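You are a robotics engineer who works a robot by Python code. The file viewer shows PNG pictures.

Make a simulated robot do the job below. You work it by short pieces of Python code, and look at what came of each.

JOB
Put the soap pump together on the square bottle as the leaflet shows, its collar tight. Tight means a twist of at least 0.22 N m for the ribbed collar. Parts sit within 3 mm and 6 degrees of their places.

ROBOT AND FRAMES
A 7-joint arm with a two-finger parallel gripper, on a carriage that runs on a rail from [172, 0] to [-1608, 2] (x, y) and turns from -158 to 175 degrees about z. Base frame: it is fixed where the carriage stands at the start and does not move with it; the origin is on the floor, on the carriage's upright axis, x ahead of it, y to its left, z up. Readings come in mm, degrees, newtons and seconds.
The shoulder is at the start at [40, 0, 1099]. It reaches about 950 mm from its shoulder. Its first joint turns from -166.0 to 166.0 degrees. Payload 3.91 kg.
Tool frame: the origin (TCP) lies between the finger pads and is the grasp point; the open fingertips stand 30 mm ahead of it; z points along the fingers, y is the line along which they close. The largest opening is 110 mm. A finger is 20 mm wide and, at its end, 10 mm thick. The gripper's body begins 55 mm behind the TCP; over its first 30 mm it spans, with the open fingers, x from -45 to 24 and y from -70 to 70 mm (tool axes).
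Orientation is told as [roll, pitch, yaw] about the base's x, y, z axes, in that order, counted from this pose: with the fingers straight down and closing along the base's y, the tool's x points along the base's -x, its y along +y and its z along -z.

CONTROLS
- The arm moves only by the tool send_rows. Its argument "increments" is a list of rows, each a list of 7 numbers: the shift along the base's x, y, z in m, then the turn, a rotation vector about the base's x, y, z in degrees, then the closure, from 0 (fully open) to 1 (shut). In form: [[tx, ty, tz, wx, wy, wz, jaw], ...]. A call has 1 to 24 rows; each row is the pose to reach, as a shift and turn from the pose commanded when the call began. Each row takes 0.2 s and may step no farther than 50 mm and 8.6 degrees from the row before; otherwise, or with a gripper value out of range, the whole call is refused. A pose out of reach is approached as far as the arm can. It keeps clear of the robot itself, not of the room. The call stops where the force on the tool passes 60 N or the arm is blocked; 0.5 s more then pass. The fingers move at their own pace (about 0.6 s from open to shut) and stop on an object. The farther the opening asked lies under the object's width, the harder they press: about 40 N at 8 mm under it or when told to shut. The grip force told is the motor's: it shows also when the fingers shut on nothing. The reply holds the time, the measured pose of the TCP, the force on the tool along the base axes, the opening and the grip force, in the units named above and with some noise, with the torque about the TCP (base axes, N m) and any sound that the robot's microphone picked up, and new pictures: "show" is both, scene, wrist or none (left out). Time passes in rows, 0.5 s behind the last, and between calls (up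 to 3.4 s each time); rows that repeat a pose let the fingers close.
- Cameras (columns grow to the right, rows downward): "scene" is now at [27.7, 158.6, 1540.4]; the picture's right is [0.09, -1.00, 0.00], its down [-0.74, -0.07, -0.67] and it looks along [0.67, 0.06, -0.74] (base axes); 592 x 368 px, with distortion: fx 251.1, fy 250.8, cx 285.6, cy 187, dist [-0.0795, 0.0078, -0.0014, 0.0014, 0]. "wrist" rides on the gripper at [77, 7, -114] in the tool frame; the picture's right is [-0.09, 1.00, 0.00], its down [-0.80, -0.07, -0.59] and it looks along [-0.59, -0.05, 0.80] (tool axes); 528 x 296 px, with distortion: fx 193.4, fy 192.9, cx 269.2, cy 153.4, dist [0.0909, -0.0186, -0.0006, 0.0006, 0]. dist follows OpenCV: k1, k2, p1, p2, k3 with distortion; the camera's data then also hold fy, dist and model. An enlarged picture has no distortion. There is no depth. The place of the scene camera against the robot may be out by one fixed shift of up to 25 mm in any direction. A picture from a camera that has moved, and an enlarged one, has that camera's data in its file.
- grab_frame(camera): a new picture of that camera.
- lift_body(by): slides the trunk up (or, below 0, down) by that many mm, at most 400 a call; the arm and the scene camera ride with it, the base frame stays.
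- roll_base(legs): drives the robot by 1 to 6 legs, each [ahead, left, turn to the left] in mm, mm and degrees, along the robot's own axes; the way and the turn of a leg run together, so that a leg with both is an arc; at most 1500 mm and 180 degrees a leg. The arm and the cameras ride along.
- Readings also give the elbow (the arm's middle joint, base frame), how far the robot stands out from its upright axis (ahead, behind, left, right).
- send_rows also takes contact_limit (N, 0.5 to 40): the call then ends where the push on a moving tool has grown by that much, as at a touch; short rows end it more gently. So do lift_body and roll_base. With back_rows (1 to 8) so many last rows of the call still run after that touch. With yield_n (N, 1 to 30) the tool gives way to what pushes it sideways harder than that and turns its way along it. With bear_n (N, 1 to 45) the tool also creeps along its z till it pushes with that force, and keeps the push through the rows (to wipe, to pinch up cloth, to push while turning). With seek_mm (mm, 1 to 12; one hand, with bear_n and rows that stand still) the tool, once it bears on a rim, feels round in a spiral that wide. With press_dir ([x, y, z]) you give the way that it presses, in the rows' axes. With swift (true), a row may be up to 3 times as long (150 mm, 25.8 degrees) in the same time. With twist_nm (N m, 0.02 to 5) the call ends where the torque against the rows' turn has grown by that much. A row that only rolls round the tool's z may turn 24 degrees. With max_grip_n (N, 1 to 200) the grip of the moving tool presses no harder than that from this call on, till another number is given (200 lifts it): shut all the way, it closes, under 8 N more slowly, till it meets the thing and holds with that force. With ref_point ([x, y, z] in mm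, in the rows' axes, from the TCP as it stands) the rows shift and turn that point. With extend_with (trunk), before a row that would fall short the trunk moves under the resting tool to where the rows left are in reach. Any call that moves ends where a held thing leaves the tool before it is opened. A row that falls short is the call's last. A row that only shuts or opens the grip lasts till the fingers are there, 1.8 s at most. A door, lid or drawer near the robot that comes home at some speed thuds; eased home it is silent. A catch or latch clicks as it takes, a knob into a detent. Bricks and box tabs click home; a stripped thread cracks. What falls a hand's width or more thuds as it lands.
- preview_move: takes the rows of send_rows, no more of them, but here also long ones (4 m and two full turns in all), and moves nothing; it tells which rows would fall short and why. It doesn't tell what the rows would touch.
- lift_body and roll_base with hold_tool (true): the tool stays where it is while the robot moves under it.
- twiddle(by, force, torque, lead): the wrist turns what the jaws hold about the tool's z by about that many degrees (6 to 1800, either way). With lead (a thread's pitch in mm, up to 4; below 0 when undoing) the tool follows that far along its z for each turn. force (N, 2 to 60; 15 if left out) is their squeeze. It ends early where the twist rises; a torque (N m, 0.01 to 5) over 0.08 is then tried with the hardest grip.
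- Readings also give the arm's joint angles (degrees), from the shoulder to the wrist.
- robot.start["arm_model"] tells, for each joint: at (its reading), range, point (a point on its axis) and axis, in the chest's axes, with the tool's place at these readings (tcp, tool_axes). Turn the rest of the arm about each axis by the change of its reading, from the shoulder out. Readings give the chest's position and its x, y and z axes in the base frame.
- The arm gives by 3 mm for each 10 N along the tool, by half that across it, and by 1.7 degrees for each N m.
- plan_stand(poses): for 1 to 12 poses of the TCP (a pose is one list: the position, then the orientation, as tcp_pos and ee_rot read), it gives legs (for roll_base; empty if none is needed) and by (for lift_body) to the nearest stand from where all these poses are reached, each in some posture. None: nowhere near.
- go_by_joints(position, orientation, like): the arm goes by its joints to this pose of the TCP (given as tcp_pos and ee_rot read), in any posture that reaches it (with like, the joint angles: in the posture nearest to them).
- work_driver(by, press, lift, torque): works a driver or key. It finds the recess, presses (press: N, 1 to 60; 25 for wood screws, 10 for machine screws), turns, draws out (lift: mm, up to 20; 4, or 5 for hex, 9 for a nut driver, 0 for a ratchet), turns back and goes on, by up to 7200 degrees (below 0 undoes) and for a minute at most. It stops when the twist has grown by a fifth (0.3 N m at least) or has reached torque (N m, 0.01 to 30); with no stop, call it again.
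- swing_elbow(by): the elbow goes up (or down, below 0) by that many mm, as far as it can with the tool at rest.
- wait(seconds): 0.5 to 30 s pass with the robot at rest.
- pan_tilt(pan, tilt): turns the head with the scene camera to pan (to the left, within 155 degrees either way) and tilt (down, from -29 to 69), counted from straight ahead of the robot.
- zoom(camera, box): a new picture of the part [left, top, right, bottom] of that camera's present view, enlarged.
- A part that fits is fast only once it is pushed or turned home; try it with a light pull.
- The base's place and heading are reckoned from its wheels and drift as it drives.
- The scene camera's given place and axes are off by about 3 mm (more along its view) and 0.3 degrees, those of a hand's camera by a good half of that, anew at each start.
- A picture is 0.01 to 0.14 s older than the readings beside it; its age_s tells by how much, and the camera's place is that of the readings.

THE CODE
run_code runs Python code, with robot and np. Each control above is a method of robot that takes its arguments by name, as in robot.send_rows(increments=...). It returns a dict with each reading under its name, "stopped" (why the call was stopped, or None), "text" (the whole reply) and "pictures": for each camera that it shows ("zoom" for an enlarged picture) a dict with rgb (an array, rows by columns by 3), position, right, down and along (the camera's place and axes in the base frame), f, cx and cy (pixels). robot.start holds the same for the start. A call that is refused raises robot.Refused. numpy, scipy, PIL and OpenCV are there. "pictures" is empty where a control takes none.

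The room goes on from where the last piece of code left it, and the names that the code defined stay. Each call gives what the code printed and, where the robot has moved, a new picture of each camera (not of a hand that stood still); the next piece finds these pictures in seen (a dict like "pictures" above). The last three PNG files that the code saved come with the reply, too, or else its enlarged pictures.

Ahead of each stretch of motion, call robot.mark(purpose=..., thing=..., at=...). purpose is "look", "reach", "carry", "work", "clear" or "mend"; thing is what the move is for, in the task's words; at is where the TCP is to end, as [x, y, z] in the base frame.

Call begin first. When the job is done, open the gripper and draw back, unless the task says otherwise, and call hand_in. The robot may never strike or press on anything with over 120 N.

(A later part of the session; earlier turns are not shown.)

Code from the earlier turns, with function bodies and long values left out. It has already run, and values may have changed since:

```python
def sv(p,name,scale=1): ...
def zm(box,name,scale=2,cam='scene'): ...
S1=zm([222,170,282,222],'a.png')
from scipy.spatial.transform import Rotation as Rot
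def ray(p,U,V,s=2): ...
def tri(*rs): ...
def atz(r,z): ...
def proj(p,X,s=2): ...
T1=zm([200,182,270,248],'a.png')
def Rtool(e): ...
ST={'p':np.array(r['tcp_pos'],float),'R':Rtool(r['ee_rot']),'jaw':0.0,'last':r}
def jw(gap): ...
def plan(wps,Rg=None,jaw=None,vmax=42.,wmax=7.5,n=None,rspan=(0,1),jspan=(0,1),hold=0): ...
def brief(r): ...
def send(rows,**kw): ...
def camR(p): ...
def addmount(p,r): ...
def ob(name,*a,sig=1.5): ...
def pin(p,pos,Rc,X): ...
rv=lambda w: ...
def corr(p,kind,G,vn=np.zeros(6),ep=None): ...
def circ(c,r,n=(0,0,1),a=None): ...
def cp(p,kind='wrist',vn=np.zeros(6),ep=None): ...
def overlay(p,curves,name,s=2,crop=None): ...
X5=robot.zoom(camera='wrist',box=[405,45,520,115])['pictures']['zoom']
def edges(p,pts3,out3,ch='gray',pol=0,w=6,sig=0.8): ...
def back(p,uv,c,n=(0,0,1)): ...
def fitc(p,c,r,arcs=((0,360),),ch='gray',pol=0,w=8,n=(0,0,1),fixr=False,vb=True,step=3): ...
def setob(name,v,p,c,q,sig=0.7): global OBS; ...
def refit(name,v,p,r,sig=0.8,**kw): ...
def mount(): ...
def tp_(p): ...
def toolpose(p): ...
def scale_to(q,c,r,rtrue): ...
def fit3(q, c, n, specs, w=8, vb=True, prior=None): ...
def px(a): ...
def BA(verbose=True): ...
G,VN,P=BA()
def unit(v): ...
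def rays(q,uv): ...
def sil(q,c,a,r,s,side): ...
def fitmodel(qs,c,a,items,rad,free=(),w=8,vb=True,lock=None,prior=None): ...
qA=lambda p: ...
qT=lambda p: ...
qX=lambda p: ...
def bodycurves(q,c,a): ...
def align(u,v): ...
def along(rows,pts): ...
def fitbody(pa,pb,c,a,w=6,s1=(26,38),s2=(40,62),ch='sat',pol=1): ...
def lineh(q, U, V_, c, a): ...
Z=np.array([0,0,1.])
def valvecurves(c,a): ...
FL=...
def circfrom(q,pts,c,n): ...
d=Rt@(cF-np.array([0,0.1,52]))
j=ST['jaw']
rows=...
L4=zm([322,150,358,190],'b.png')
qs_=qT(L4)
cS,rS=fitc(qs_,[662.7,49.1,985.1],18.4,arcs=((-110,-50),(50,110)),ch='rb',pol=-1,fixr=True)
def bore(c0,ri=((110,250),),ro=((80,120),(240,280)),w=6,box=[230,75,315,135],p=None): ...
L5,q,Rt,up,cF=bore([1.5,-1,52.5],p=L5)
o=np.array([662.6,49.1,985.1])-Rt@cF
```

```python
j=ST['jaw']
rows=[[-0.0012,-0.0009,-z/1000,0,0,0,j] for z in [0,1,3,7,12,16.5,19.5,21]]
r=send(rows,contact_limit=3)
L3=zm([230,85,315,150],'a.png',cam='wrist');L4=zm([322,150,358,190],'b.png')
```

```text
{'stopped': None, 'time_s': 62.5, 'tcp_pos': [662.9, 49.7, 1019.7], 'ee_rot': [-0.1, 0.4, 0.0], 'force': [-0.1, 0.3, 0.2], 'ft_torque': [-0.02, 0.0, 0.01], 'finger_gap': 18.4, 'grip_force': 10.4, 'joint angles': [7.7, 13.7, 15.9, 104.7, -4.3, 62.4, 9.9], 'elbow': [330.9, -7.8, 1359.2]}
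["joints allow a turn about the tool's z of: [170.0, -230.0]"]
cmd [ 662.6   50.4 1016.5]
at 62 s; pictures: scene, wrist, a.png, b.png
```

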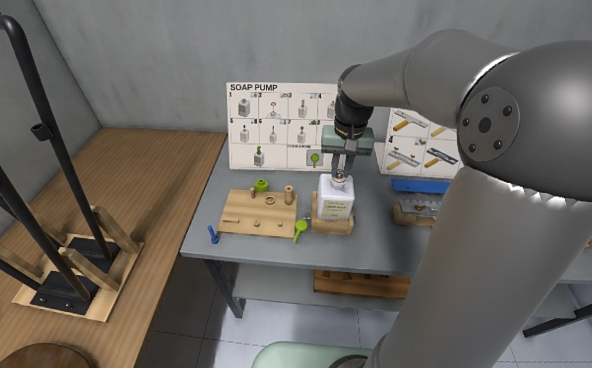

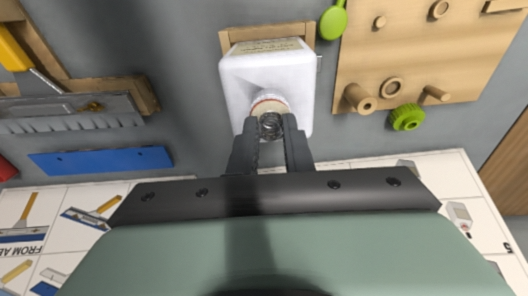

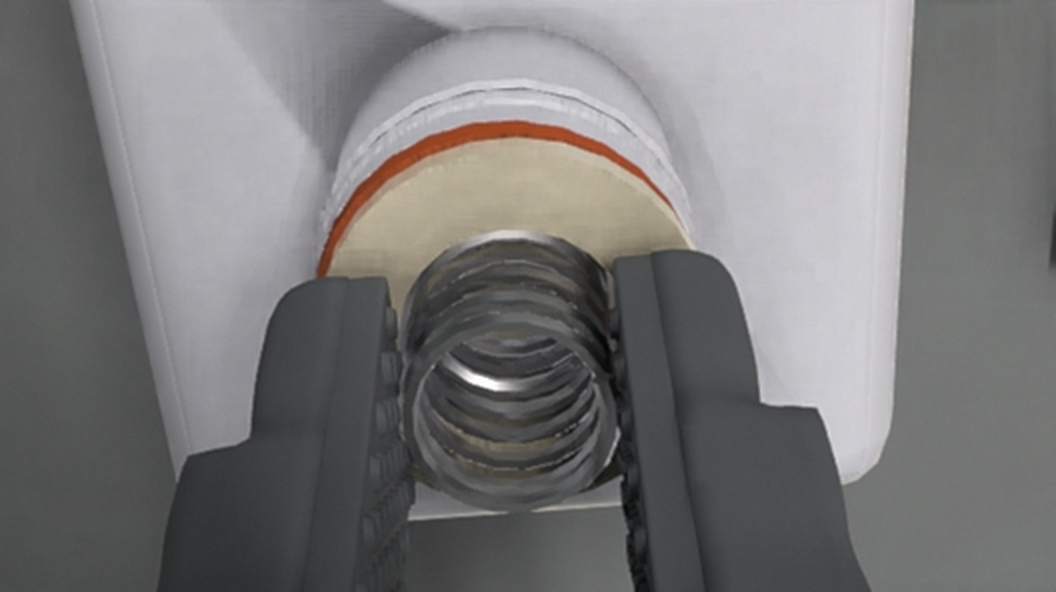

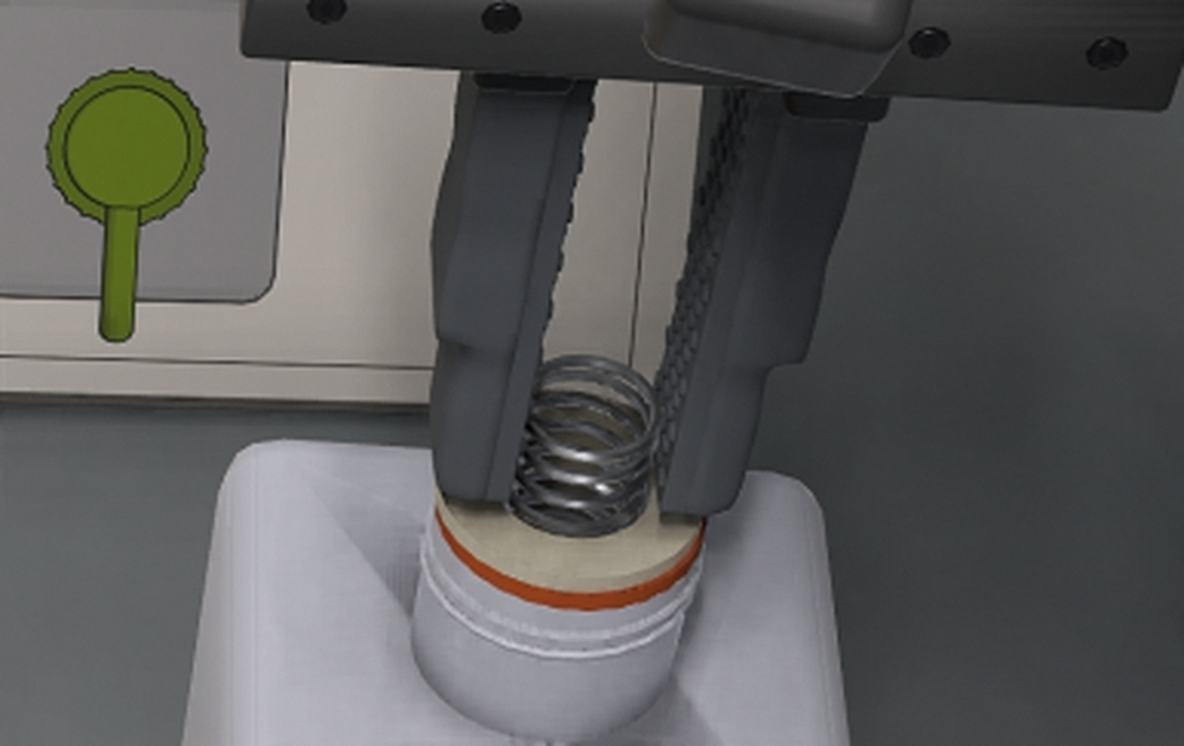

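```python
ST['p']=np.array([662.7,48.6,1016.8])
def send(rows,**kw):
    r=robot.send_rows(increments=rows,**kw)
    if r['stopped'] is None and not any(k in kw for k in ('bear_n','yield_n','ref_point')):
        ST['p']=ST['p']+np.array(rows[-1][:3])*1000
        ST['R']=Rot.from_rotvec(rows[-1][3:6],degrees=True).as_matrix()@ST['R']
    elif r['stopped'] and "row's line" in r['stopped'] and np.abs(np.array(rows)[:,3:6]).max()==0:
        Q=ST['p']+np.r_[[[0,0,0]],np.array(rows)[:,:3]]*1000;Q=np.concatenate([np.linspace(a,b,30) for a,b in zip(Q[:-1],Q[1:])])
        ST['p']=Q[np.abs(Q[:,2]-r['tcp_pos'][2]).argmin()]
    else:
        ST['p']=np.array(r['tcp_pos'],float);ST['R']=Rtool(r['ee_rot'])
    ST['jaw']=rows[-1][6];ST['last']=r;brief(r);print('cmd',ST['p'])
    return r
robot.mark(purpose='clear',thing='spring',at=ST['p'].tolist())
r=send([[0,0,0,0,0,0,jw(30)]])
L6=zm([230,85,315,150],'c.png',cam='wrist')
PS={'rs':5.7,'rp':10.3,'hp':-64.}
qs=[qX(X5),qT(T1),cp(S1,'scene',VN['S'],0)]
it=[('cyl',0,'rs',-50,-4,(1,-1),'blue',-1),('cyl',1,'rs',-45,-4,(1,-1),'blue',-1),('circ',0,'rp','hp',((-120,-60),(130,170)),'blue',-1),('cyl',1,'rp',-72,-66,(1,-1),'blue',-1),('circ',1,'rp','hp',((-80,-50),(60,90)),'blue',-1)]
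cP,aP,PS=fitmodel(qs,P['pistontop'],Z,it,PS,free=('rs','rp','hp'),w=6,prior=lambda c,a,R:np.r_[(a-Z)*100,(c[2]-874.5)*3])
def pistoncurves(c,a): return [circ(c,PS['rs'],a),circ(c+PS['hp']*a,PS['rp'],a),circ(c+PS['hp']*a,PS['rs'],a),circ(c-74.5*a,PS['rp'],a)]
overlay(qs[0],pistoncurves(cP,aP),'a.png');overlay(qs[1],pistoncurves(cP,aP),'b.png')
```

```text
{'stopped': None, 'time_s': 62.9, 'tcp_pos': [663.0, 48.4, 1019.4], 'ee_rot': [-0.1, 0.4, 0.0], 'force': [0.5, -0.2, 0.4], 'ft_torque': [-0.02, 0.0, 0.01], 'finger_gap': 29.7, 'grip_force': 0.0, 'joint angles': [7.7, 13.8, 15.9, 104.8, -4.3, 62.3, 9.9], 'elbow': [331.5, -4.6, 1360.6]}
['mean force: [0.14, -0.33, 0.4]', "joints allow a turn about the tool's z of: [170.0, -230.0]"]
cmd [ 662.7   48.6 1016.8]
  c [547.62 380.4  874.5 ] a [0.0013, -0.0003, 1.0] {'rs': np.float64(5.67), 'rp': np.float64(9.88), 'hp': np.float64(-62.69)} res [0.2, 0.06, 0.64, 0.05, 0.1, 0.11, 0.51, 0.2, 0.34, 0.43]
at 63 s; pictures: scene, wrist, c.png, a.png, b.png
```

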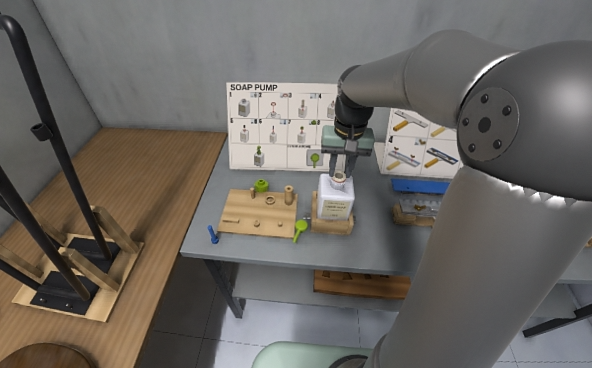

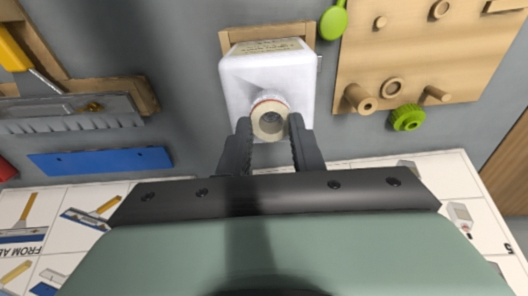

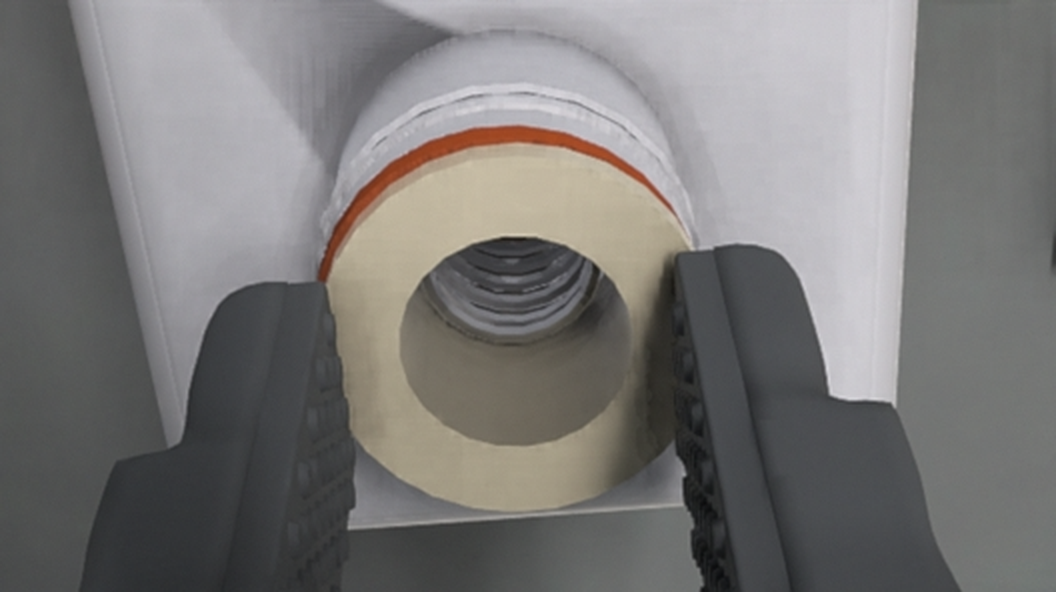

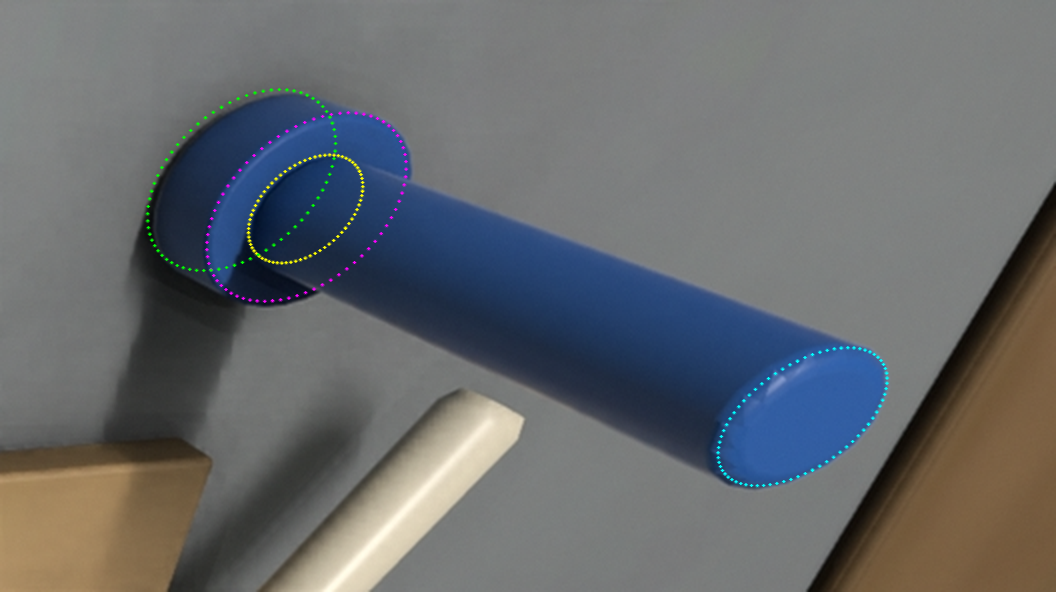

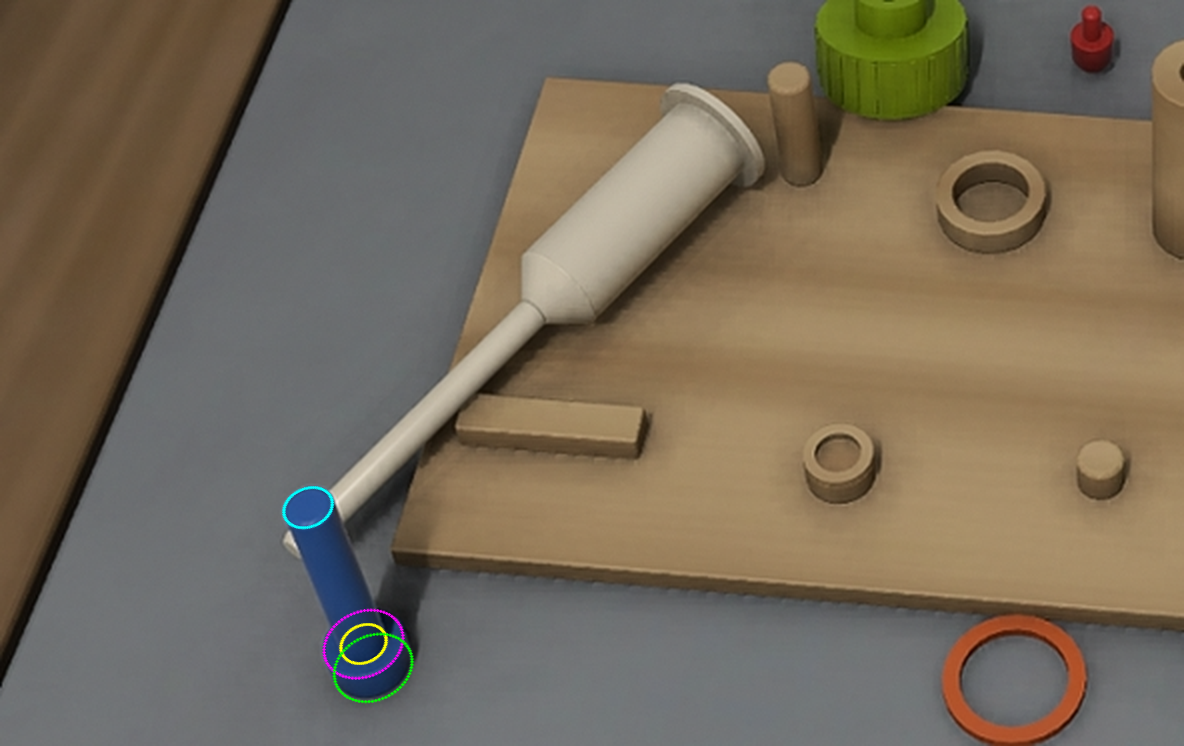

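```python
qS=cp(robot.start['pictures']['scene'],'scene',VN['S'],0);qTT=cp(robot.grab_frame(camera='scene')['pictures']['scene'],'scene',VN['T'])
print('bracket',*tri(ray(qS,125,125,1),ray(qTT,42,131,1)),'foot',atz(ray(qTT,105,240,1),810),'front foot',atz(ray(qTT,72,285,1),810),'table edge',atz(ray(qTT,180,254,1),800))
robot.mark(purpose='reach',thing='blue piston',at=[547.6,380.4,862])
rows=plan([ST['p']+[0,0,75],[600,230,1060],[547.6,380.4,1030],[547.6,380.4,918]],vmax=40)
along(rows,[[0,0,30]])
r=send(rows)
M1=zm([230,60,315,145],'b.png',cam='wrist');tpos,Rt=toolpose(M1);print(tpos)
q=tp_(M1);up=Rt.T@Z;c0=Rt.T@(cP-ST['p']);print(c0)
overlay(q,pistoncurves(c0,up),'a.png')
```

```text
bracket [ 458.23  536.23 1239.57] [0.54 0.54] foot [507.36 709.77 810.  ] front foot [365.68 727.59 810.  ] table edge [496.24 469.75 800.  ]
[662.  49. 992.] 0.0
[ 660.   54. 1006.] 0.0
[ 654.   74. 1021.] 0.0
[ 642.  107. 1028.] 0.0
[ 630.  143. 1029.] 0.0
[ 617.  180. 1026.] 0.0
[ 605.  216. 1020.] 0.0
[ 592.  251. 1011.] 0.0
[580. 286. 999.] 0.0
[569. 319. 982.] 0.0
[558. 349. 960.] 0.0
[551. 370. 932.] 0.0
[548. 378. 908.] 0.0
[547. 380. 893.] 0.0
[547. 380. 888.] 0.0
{'stopped': None, 'time_s': 66.2, 'tcp_pos': [549.2, 379.7, 918.4], 'ee_rot': [-0.1, 0.4, 0.0], 'force': [0.4, 0.0, 0.5], 'ft_torque': [0.02, -0.02, -0.01], 'finger_gap': 29.7, 'grip_force': 0.0, 'joint angles': [-28.8, 29.4, 24.7, 101.4, -14.8, 52.7, 59.9], 'elbow': [389.7, 116.0, 1315.4]}
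["joints allow a turn about the tool's z of: [170.0, -270.0]"]
cmd [547.6 380.4 918. ]
[547.93 380.31 917.8 ]
[-0.2   0.12 43.5 ]
at 66 s; pictures: scene, wrist, b.png, a.png
```

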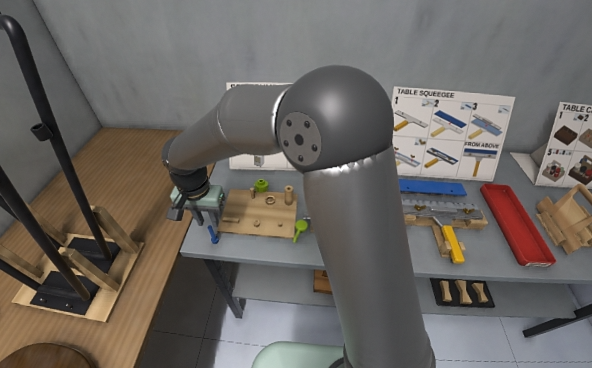

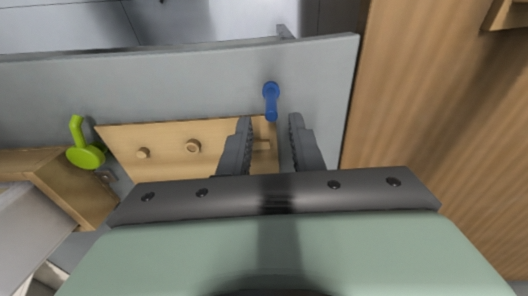

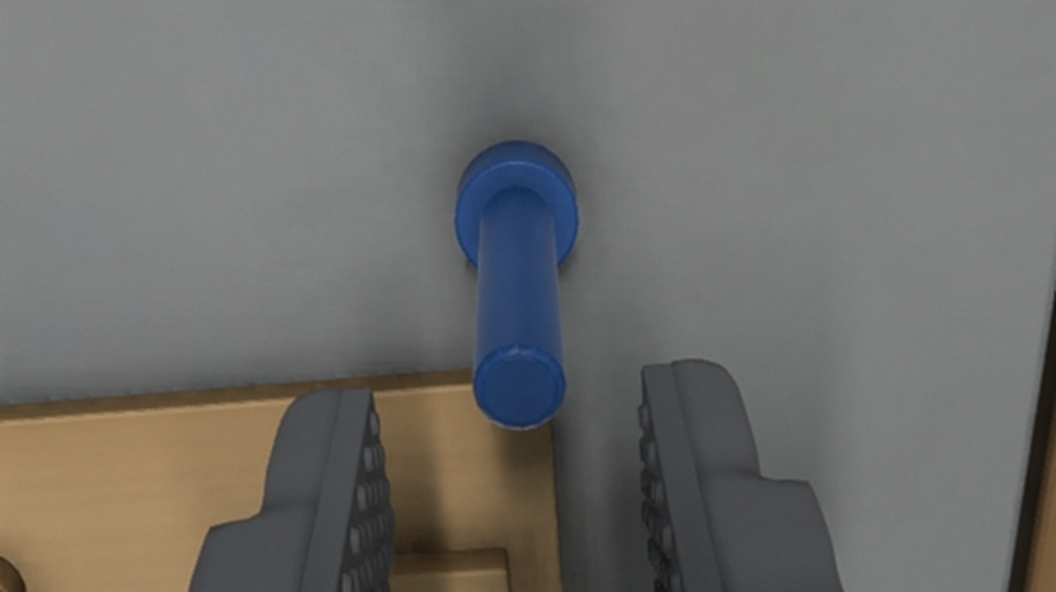

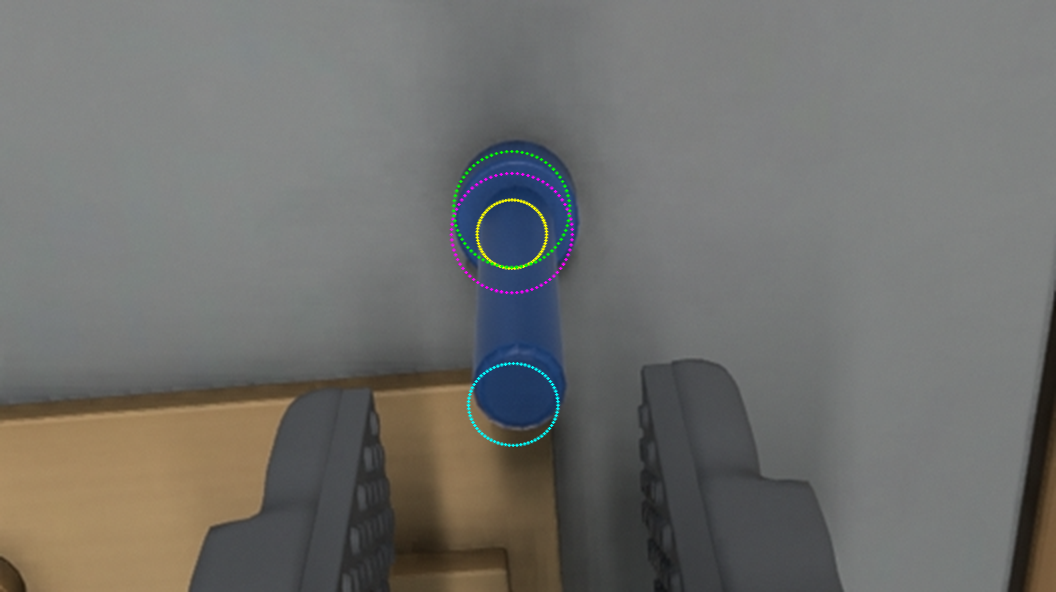

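```python
PS.update(rs=5.7,rp=10.1,hp=-62.7)
it=[('cyl',0,'rs',-45,-4,(1,-1),'blue',-1),('circ',0,'rp','hp',((55,100),(260,305)),'blue',-1),('circ',0,'rs',-1,((-70,70),),'blue',-1),('circ',0,'rp',-73,((130,230),),'blue',-1)]
c1,a1,PS=fitmodel([q],c0+[1.8,0.8,0],up,it,PS,free=('rs','rp'),w=5,prior=lambda c,a,R:np.r_[(a-up)*100,(c[2]-43.7)*3])
dp=Rt@c1-Rt@np.array([0,0,-12.5]);print(dp)
r=send(plan([ST['p']+dp*[1,1,0.1],ST['p']+dp],jaw=jw(22),vmax=16))
M2=zm([235,85,315,175],'b.png',cam='wrist');tpos,Rt=toolpose(M2);q=tp_(M2);up=Rt.T@Z
it=[('cyl',0,'rs',-35,-4,(1,-1),'blue',-1),('circ',0,'rp','hp',((95,110),(250,265)),'blue',-1),('circ',0,'rs',-1,((-70,70),),'blue',-1),('circ',0,'rp',-73,((130,230),),'blue',-1)]
c2p,a2p,_=fitmodel([q],[0,0,-12.5],up,it,PS,w=8,prior=lambda c,a,R:np.r_[(a-up)*100,(c[2]+12.5)*.3])
overlay(q,pistoncurves(c2p,a2p),'a.png')
```

```text
c [ 1.7   1.05 43.7 ] a [0.0049, -0.0035, -1.0] {'rs': np.float64(5.78), 'rp': np.float64(10.02)} res [0.03, 0.05, 0.03, 0.0, 0.03, 0.03]
[ -1.93   0.88 -56.2 ]
{'stopped': None, 'time_s': 68.2, 'tcp_pos': [547.4, 381.4, 861.7], 'ee_rot': [-0.2, 0.4, 0.0], 'force': [0.6, 0.8, 0.3], 'ft_torque': [0.01, -0.01, 0.02], 'finger_gap': 23.7, 'grip_force': 0.0, 'joint angles': [-29.8, 34.5, 23.8, 103.8, -18.4, 46.0, 63.1], 'elbow': [408.8, 134.7, 1294.2]}
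["joints allow a turn about the tool's z of: [170.0, -270.0]"]
cmd [545.67 381.28 861.8 ]
  c [ -0.46  -0.5  -12.2 ] a [0.0086, -0.0051, -1.0] {} res [0.04, 0.14, 0.08, 0.05, 0.12, 0.03]
at 68 s; pictures: scene, wrist, b.png, a.png
```

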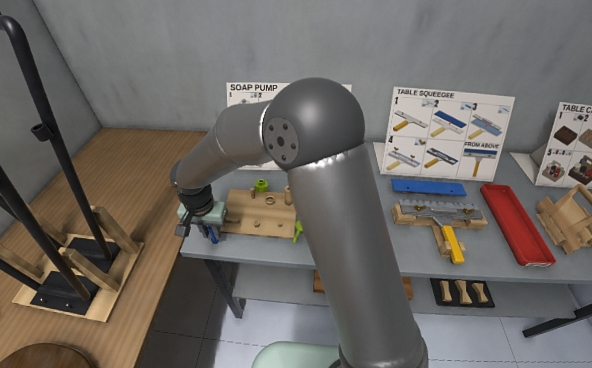

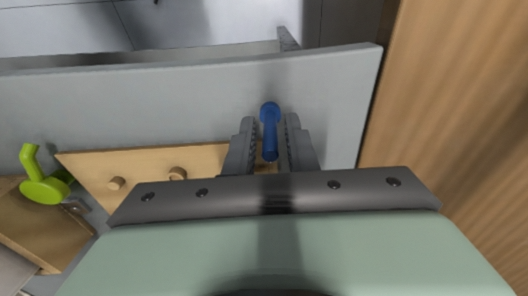

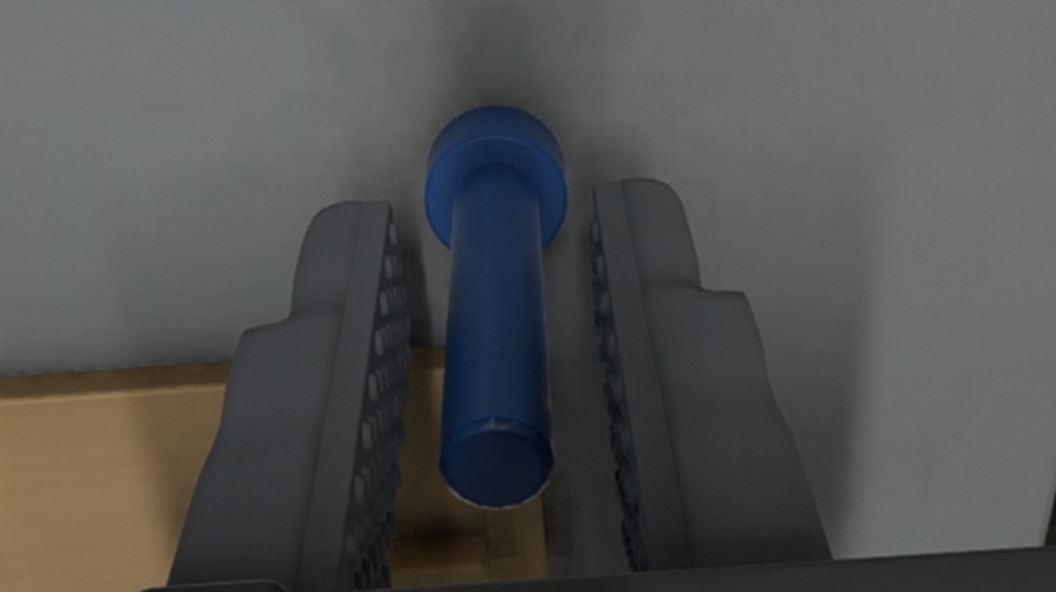

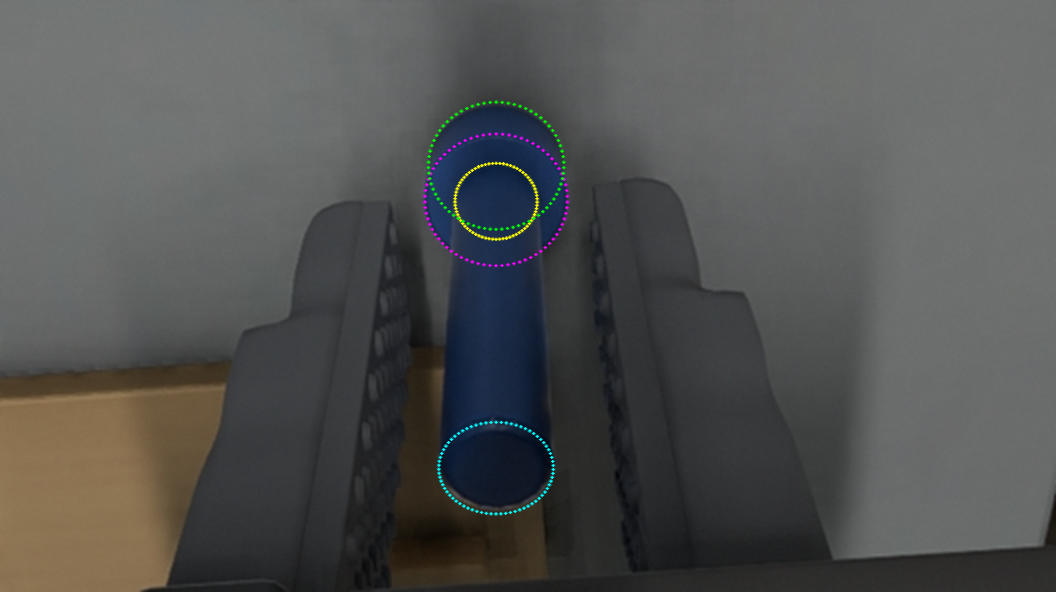

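```python
r=send([[0,0,0,0,0,0,jw(4)]],max_grip_n=15)
M3=zm([235,85,315,175],'c.png',cam='wrist')
assert 9<r['finger_gap']<12.5
robot.mark(purpose='carry',thing='blue piston into the pump body',at=[663,48.8,1028])
rows=plan([ST['p']+[0,0,170],[590,260,1130],[663.2,48.8,1135],[663.2,48.8,1056]],vmax=38)
along(rows,[[0,0,62]])
r=send(rows)
N1,q,Rt,up,cF=bore([0,0,70.5],ri=None,ro=((80,125),(235,280)),box=[230,75,315,135])
overlay(q,[circ(cF,18.5,up),circ(cF,FL['ri'],up)]+pistoncurves(np.array([0,0,-12.3]),np.array([0,0,-1.])),'a.png')
N2=zm([322,150,358,190],'b.png')
```

```text
{'stopped': None, 'time_s': 69.4, 'tcp_pos': [547.3, 381.4, 861.6], 'ee_rot': [-0.2, 0.4, 0.0], 'force': [-0.2, 0.1, 0.7], 'ft_torque': [-0.01, 0.0, 0.0], 'finger_gap': 11.1, 'grip_force': 14.7, 'joint angles': [-29.8, 34.5, 23.8, 103.8, -18.4, 45.9, 63.1], 'elbow': [408.8, 134.7, 1294.2]}
['mean force: [0.04, 0.01, 0.08]', "joints allow a turn about the tool's z of: [170.0, -270.0]"]
cmd [545.67 381.28 861.8 ]
[545. 381. 804.] 0.0
[545. 381. 817.] 0.0
[546. 379. 838.] 0.0
[548. 373. 867.] 0.0
[552. 362. 901.] 0.0
[559. 344. 934.] 0.0
[567. 321. 963.] 0.0
[577. 294. 988.] 0.0
[ 587.  264. 1008.] 0.0
[ 599.  231. 1024.] 0.0
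[ 611.  197. 1035.] 0.0
[ 623.  162. 1041.] 0.0
[ 636.  126. 1042.] 0.0
[ 648.   91. 1037.] 0.0
[ 657.   66. 1025.] 0.0
[ 661.   53. 1010.] 0.0
[663.  49. 998.] 0.0
[663.  49. 994.] 0.0
{'stopped': None, 'time_s': 73.5, 'tcp_pos': [663.7, 49.4, 1058.2], 'ee_rot': [-0.1, 0.3, 0.0], 'force': [-0.2, 0.3, -0.6], 'ft_torque': [0.02, 0.0, 0.01], 'finger_gap': 11.0, 'grip_force': 14.6, 'joint angles': [5.6, 11.9, 13.4, 100.6, -3.0, 68.1, 8.9], 'elbow': [319.4, -5.5, 1365.3]}
["joints allow a turn about the tool's z of: [170.0, -190.0]"]
cmd [ 663.2   48.8 1056. ]
  c [ 2.52  0.27 73.58] a [0.0037, -0.005, -1.0] {} res [0.12, 0.09]
at 73 s; pictures: scene, wrist, c.png, a.png, b.png
```

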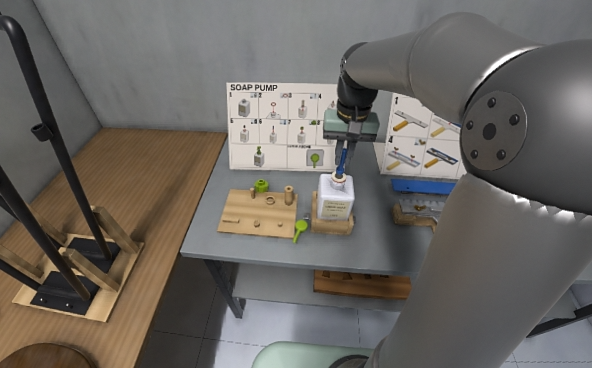

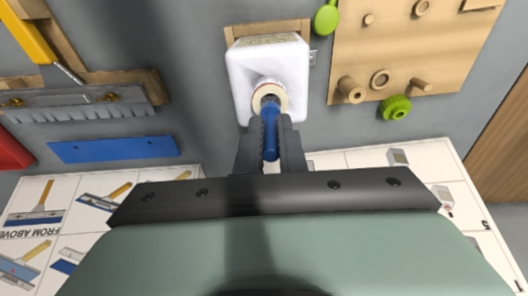

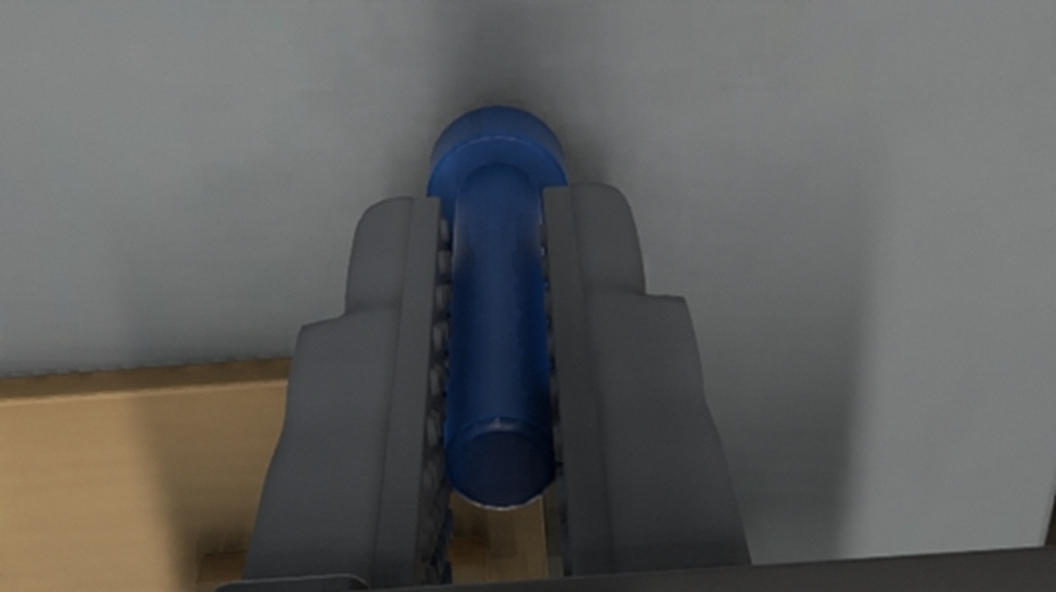

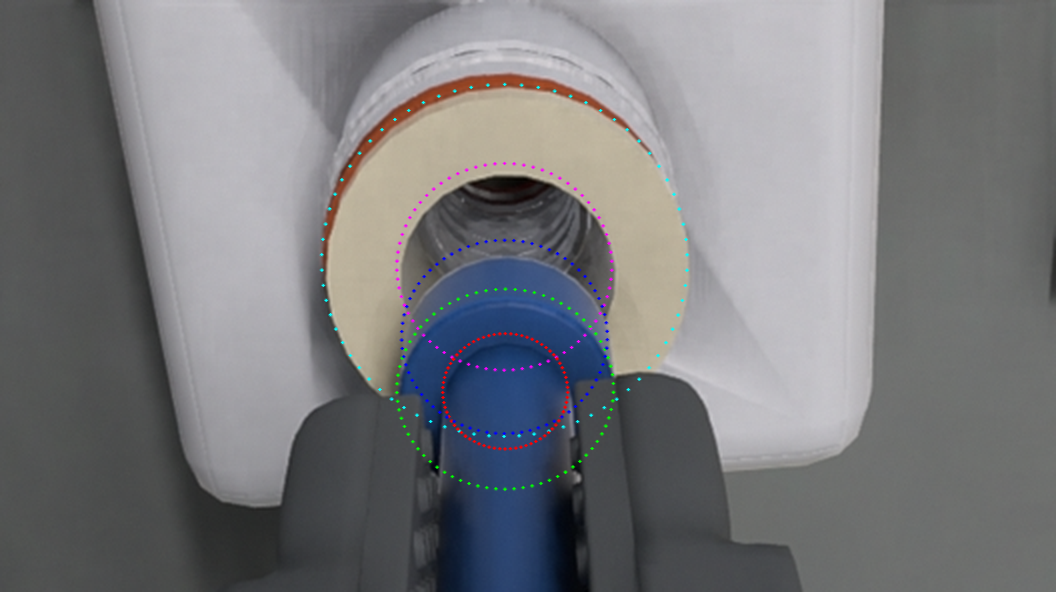

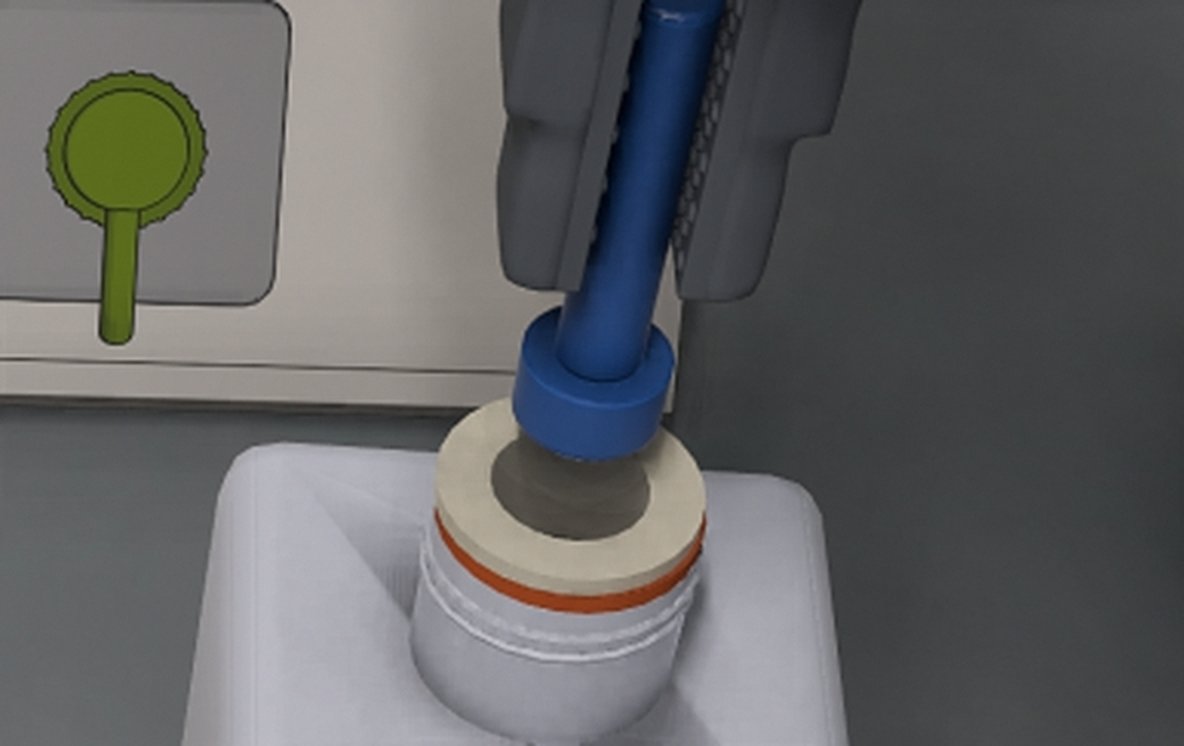

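```python
def bore(c0,ri=((110,250),),ro=((72,100),(255,290)),w=6,box=[230,75,315,135],p=None):
    if p is None: p=robot.zoom(camera='wrist',box=box)['pictures']['zoom']
    tpos,Rt=toolpose(p);q=tp_(p);up=Rt.T@Z
    it=[('circ',0,'ro',0,ro,'rb',-1),('circ',0,'ri',0,ri,'gray',1)]
    cF,aF,_=fitmodel([q],c0,up,it,FL,w=w,prior=lambda c,a,R:(a-up)*200)
    return p,q,Rt,up,cF
N1,q,Rt,up,cF=bore([1,0.3,72.5],p=N1,ri=((95,265),))
it=[('circ',0,'rp',0,((95,265),),'blue',-1),('circ',0,'rs',0,((110,250),),'gray',0)]
cH,aH,_=fitmodel([q],[-1,0,50.4],[0,0,-1],it,PS,w=3,prior=lambda c,a,R:np.r_[(a-[0,0,-1])*200,(c[2]-50.0)*1])
overlay(q,[circ(cF,18.5,up),circ(cF,FL['ri'],up),circ(cH,PS['rp'],aH),circ(cH,PS['rs'],aH),circ(cH-11*aH,PS['rp'],aH)],'a.png')
qs_=qT(N2);cS,rS=fitc(qs_,[662.6,49.1,985.1],10.87,arcs=((60,300),),pol=1,fixr=True)
o=cS-Rt@cF
overlay(qs_,[circ(o+Rt@cH,PS['rp']),circ(o+Rt@cH,PS['rs']),circ(o+Rt@(cH-11*aH),PS['rp']),circ(cS,10.9)],'b.png')
```

```text
c [ 1.18  0.5  73.92] a [0.0036, -0.0049, -1.0] {} res [0.04, 0.04, 0.04]
  c [-0.58  0.17 49.92] a [0.0001, 0.0, -1.0] {} res [0.05, 0.08]
  c [662.75  49.06 985.1 ] r 10.87 n 80 med res 0.030
at 73 s; pictures: a.png, b.png
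```

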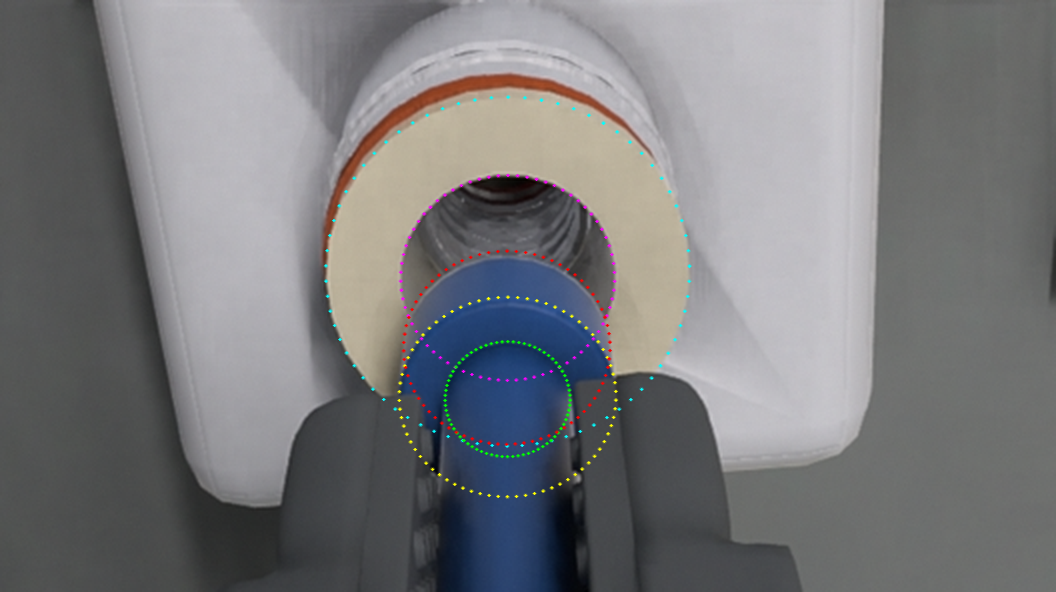

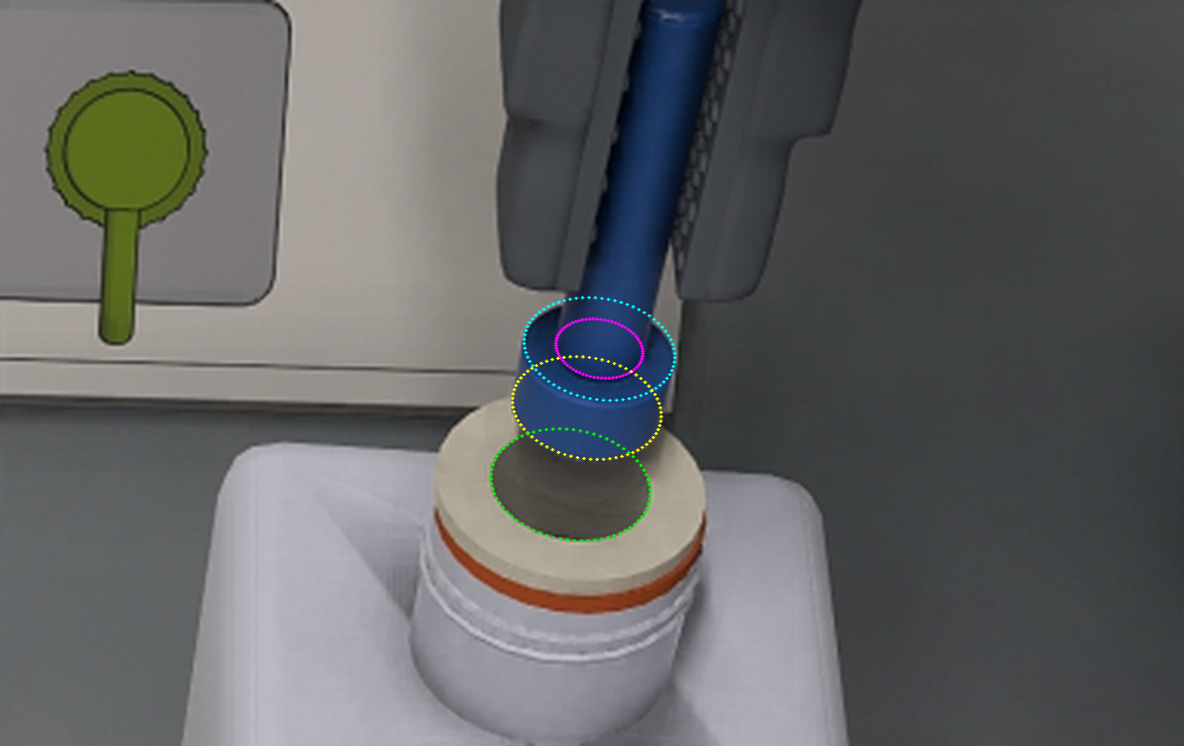

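```python
j=ST['jaw']
rows=[[-0.0016*min(1,i/2),0.0002,-z/1000,0,0,0,j] for i,z in enumerate([2,5.5,8.5,10.5,12.5,15,19,23.5,27.5,30,31],1)]
r=send(rows,contact_limit=3)
N3=zm([230,75,315,135],'a.png',cam='wrist');N4=zm([322,150,358,190],'b.png')
```

```text
{'stopped': "stopped in row 11: the force on the tool changed by as much as was asked; the commanded pose now lies on the row's line, as far along as the tool got", 'time_s': 76.3, 'tcp_pos': [661.6, 49.9, 1029.2], 'ee_rot': [-0.1, 0.4, 0.0], 'force': [-0.4, 0.0, 1.2], 'ft_torque': [-0.02, 0.03, 0.01], 'finger_gap': 11.0, 'grip_force': 15.3, 'joint angles': [5.3, 12.9, 13.2, 104.1, -3.3, 63.6, 9.3], 'elbow': [326.4, -0.1, 1359.3]}
["joints allow a turn about the tool's z of: [170.0, -190.0]", "stopped in row 11: the force on the tool changed by as much as was asked; the commanded pose now lies on the row's line, as far along as the tool got"]
cmd [ 661.6    49.   1029.19]
at 76 s; pictures: scene, wrist, a.png, b.png
```

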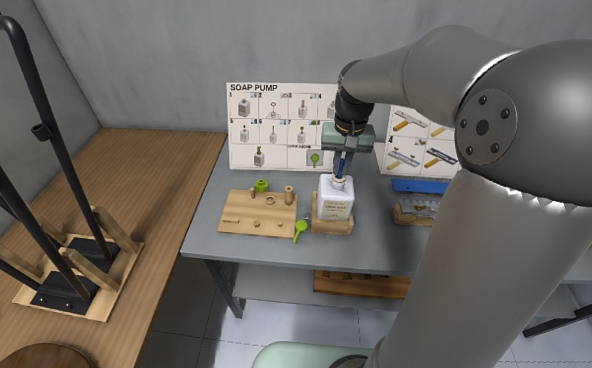

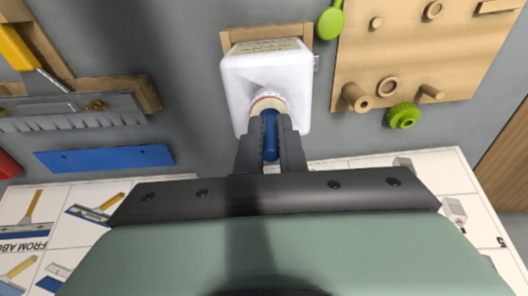

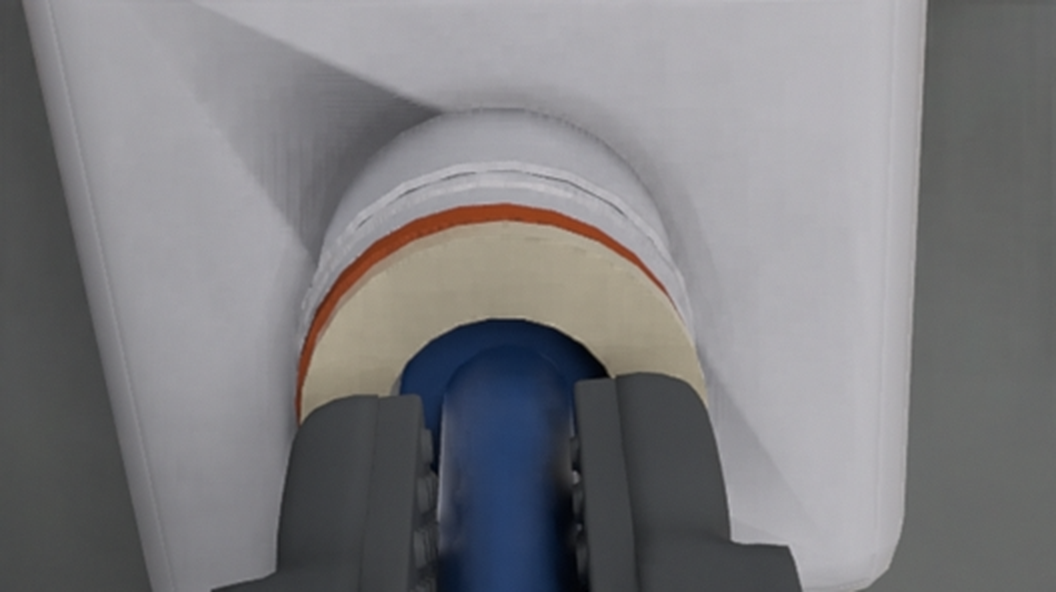

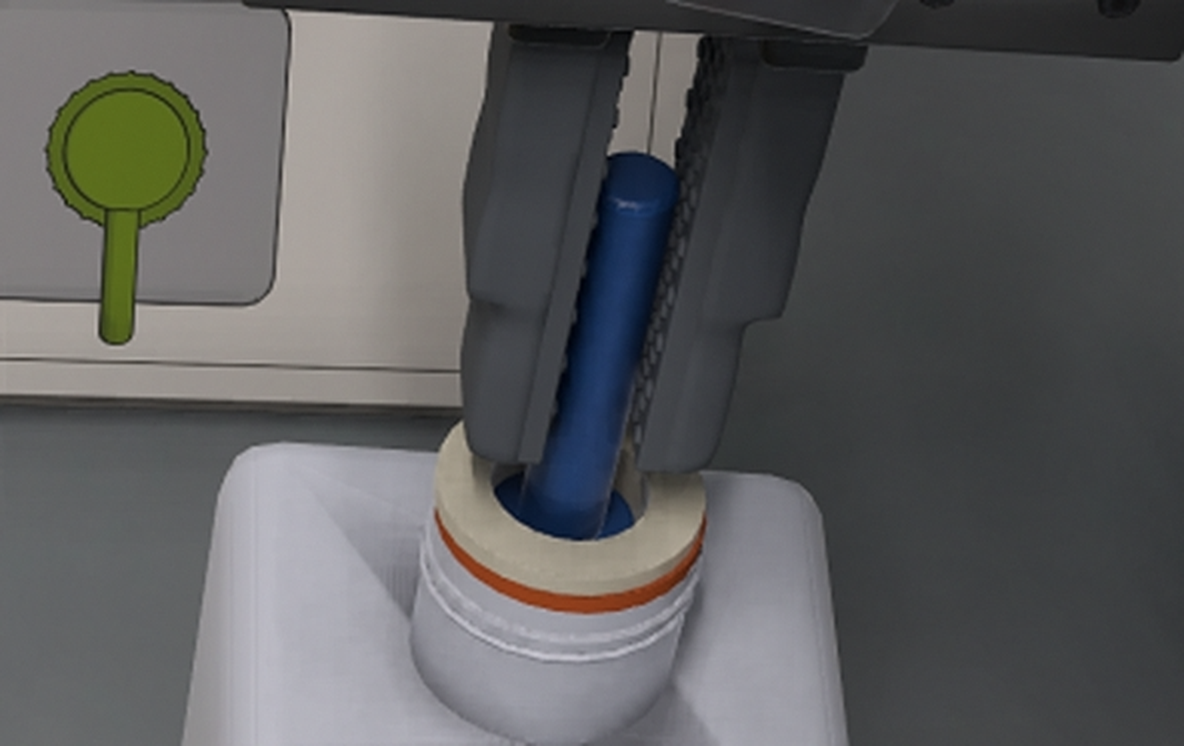

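```python
robot.mark(purpose='clear',thing='blue piston',at=ST['p'].tolist())
r=send([[0,0,0,0,0,0,jw(40)]])
O1=zm([230,85,315,175],'a.png',cam='wrist');O2=zm([322,150,358,190],'b.png')
_,q,Rt,up,cF=bore([-0.5,-0.3,44],p=O1,ri=((120,240),),ro=((60,100),(260,300)))
qs_=qT(O2);cS,rS=fitc(qs_,[662.6,49.1,985.1],10.87,arcs=((70,150),(210,290)),pol=1,fixr=True)
def inbase(q,Rt,cT,cB):   # wrist picture placed in the base frame so that tool point cT lies at cB
    w=dict(q);w.update(position=cB+Rt@(q['position']-cT),right=Rt@q['right'],down=Rt@q['down'],along=Rt@q['along']);return w
qw=inbase(q,Rt,cF,cS)
it=[('cyl',0,'rs',-45,-4,(1,-1),'blue',-1),('circ',0,'rs',-0.7,((-70,70),),'blue',-1),('cyl',1,'rs',-45,-4,(1,-1),'blue',-1),('circ',1,'rs',-0.7,((-70,70),),'blue',-1)]
cPi,aPi,_=fitmodel([qw,qs_],[662.6,49.1,1041.5],Z,it,PS,w=6)
print('at flange',cPi+aPi*(985-cPi[2])/aPi[2],'tilt',np.degrees(aPi[:2]))
overlay(qw,pistoncurves(cPi,aPi)+[circ(cS,10.9)],'a.png');overlay(qs_,pistoncurves(cPi,aPi)+[circ(cS,10.9)],'b.png')
```

```text
{'stopped': None, 'time_s': 76.8, 'tcp_pos': [661.5, 49.9, 1029.1], 'ee_rot': [-0.1, 0.4, 0.0], 'force': [-0.5, 0.1, 0.2], 'ft_torque': [0.0, 0.0, 0.0], 'finger_gap': 40.2, 'grip_force': 0.1, 'joint angles': [5.3, 12.9, 13.2, 104.1, -3.3, 63.6, 9.3], 'elbow': [326.4, -0.1, 1359.3]}
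['mean force: [0.06, 0.09, 0.33]', "joints allow a turn about the tool's z of: [170.0, -190.0]"]
cmd [ 661.6    49.   1029.19]
  c [-1.48 -0.3  45.17] a [0.0038, -0.0043, -1.0] {} res [0.04, 0.03, 0.03]
  c [662.78  48.96 985.1 ] r 10.87 n 54 med res 0.032
  c [ 663.32   49.28 1040.79] a [0.0107, -0.0023, 0.9999] {} res [0.27, 0.07, 0.06, 0.05, 0.19, 0.05]
at flange [662.72  49.41 985.  ] tilt [ 0.62 -0.13]
at 77 s; pictures: scene, wrist, a.png, b.png
```

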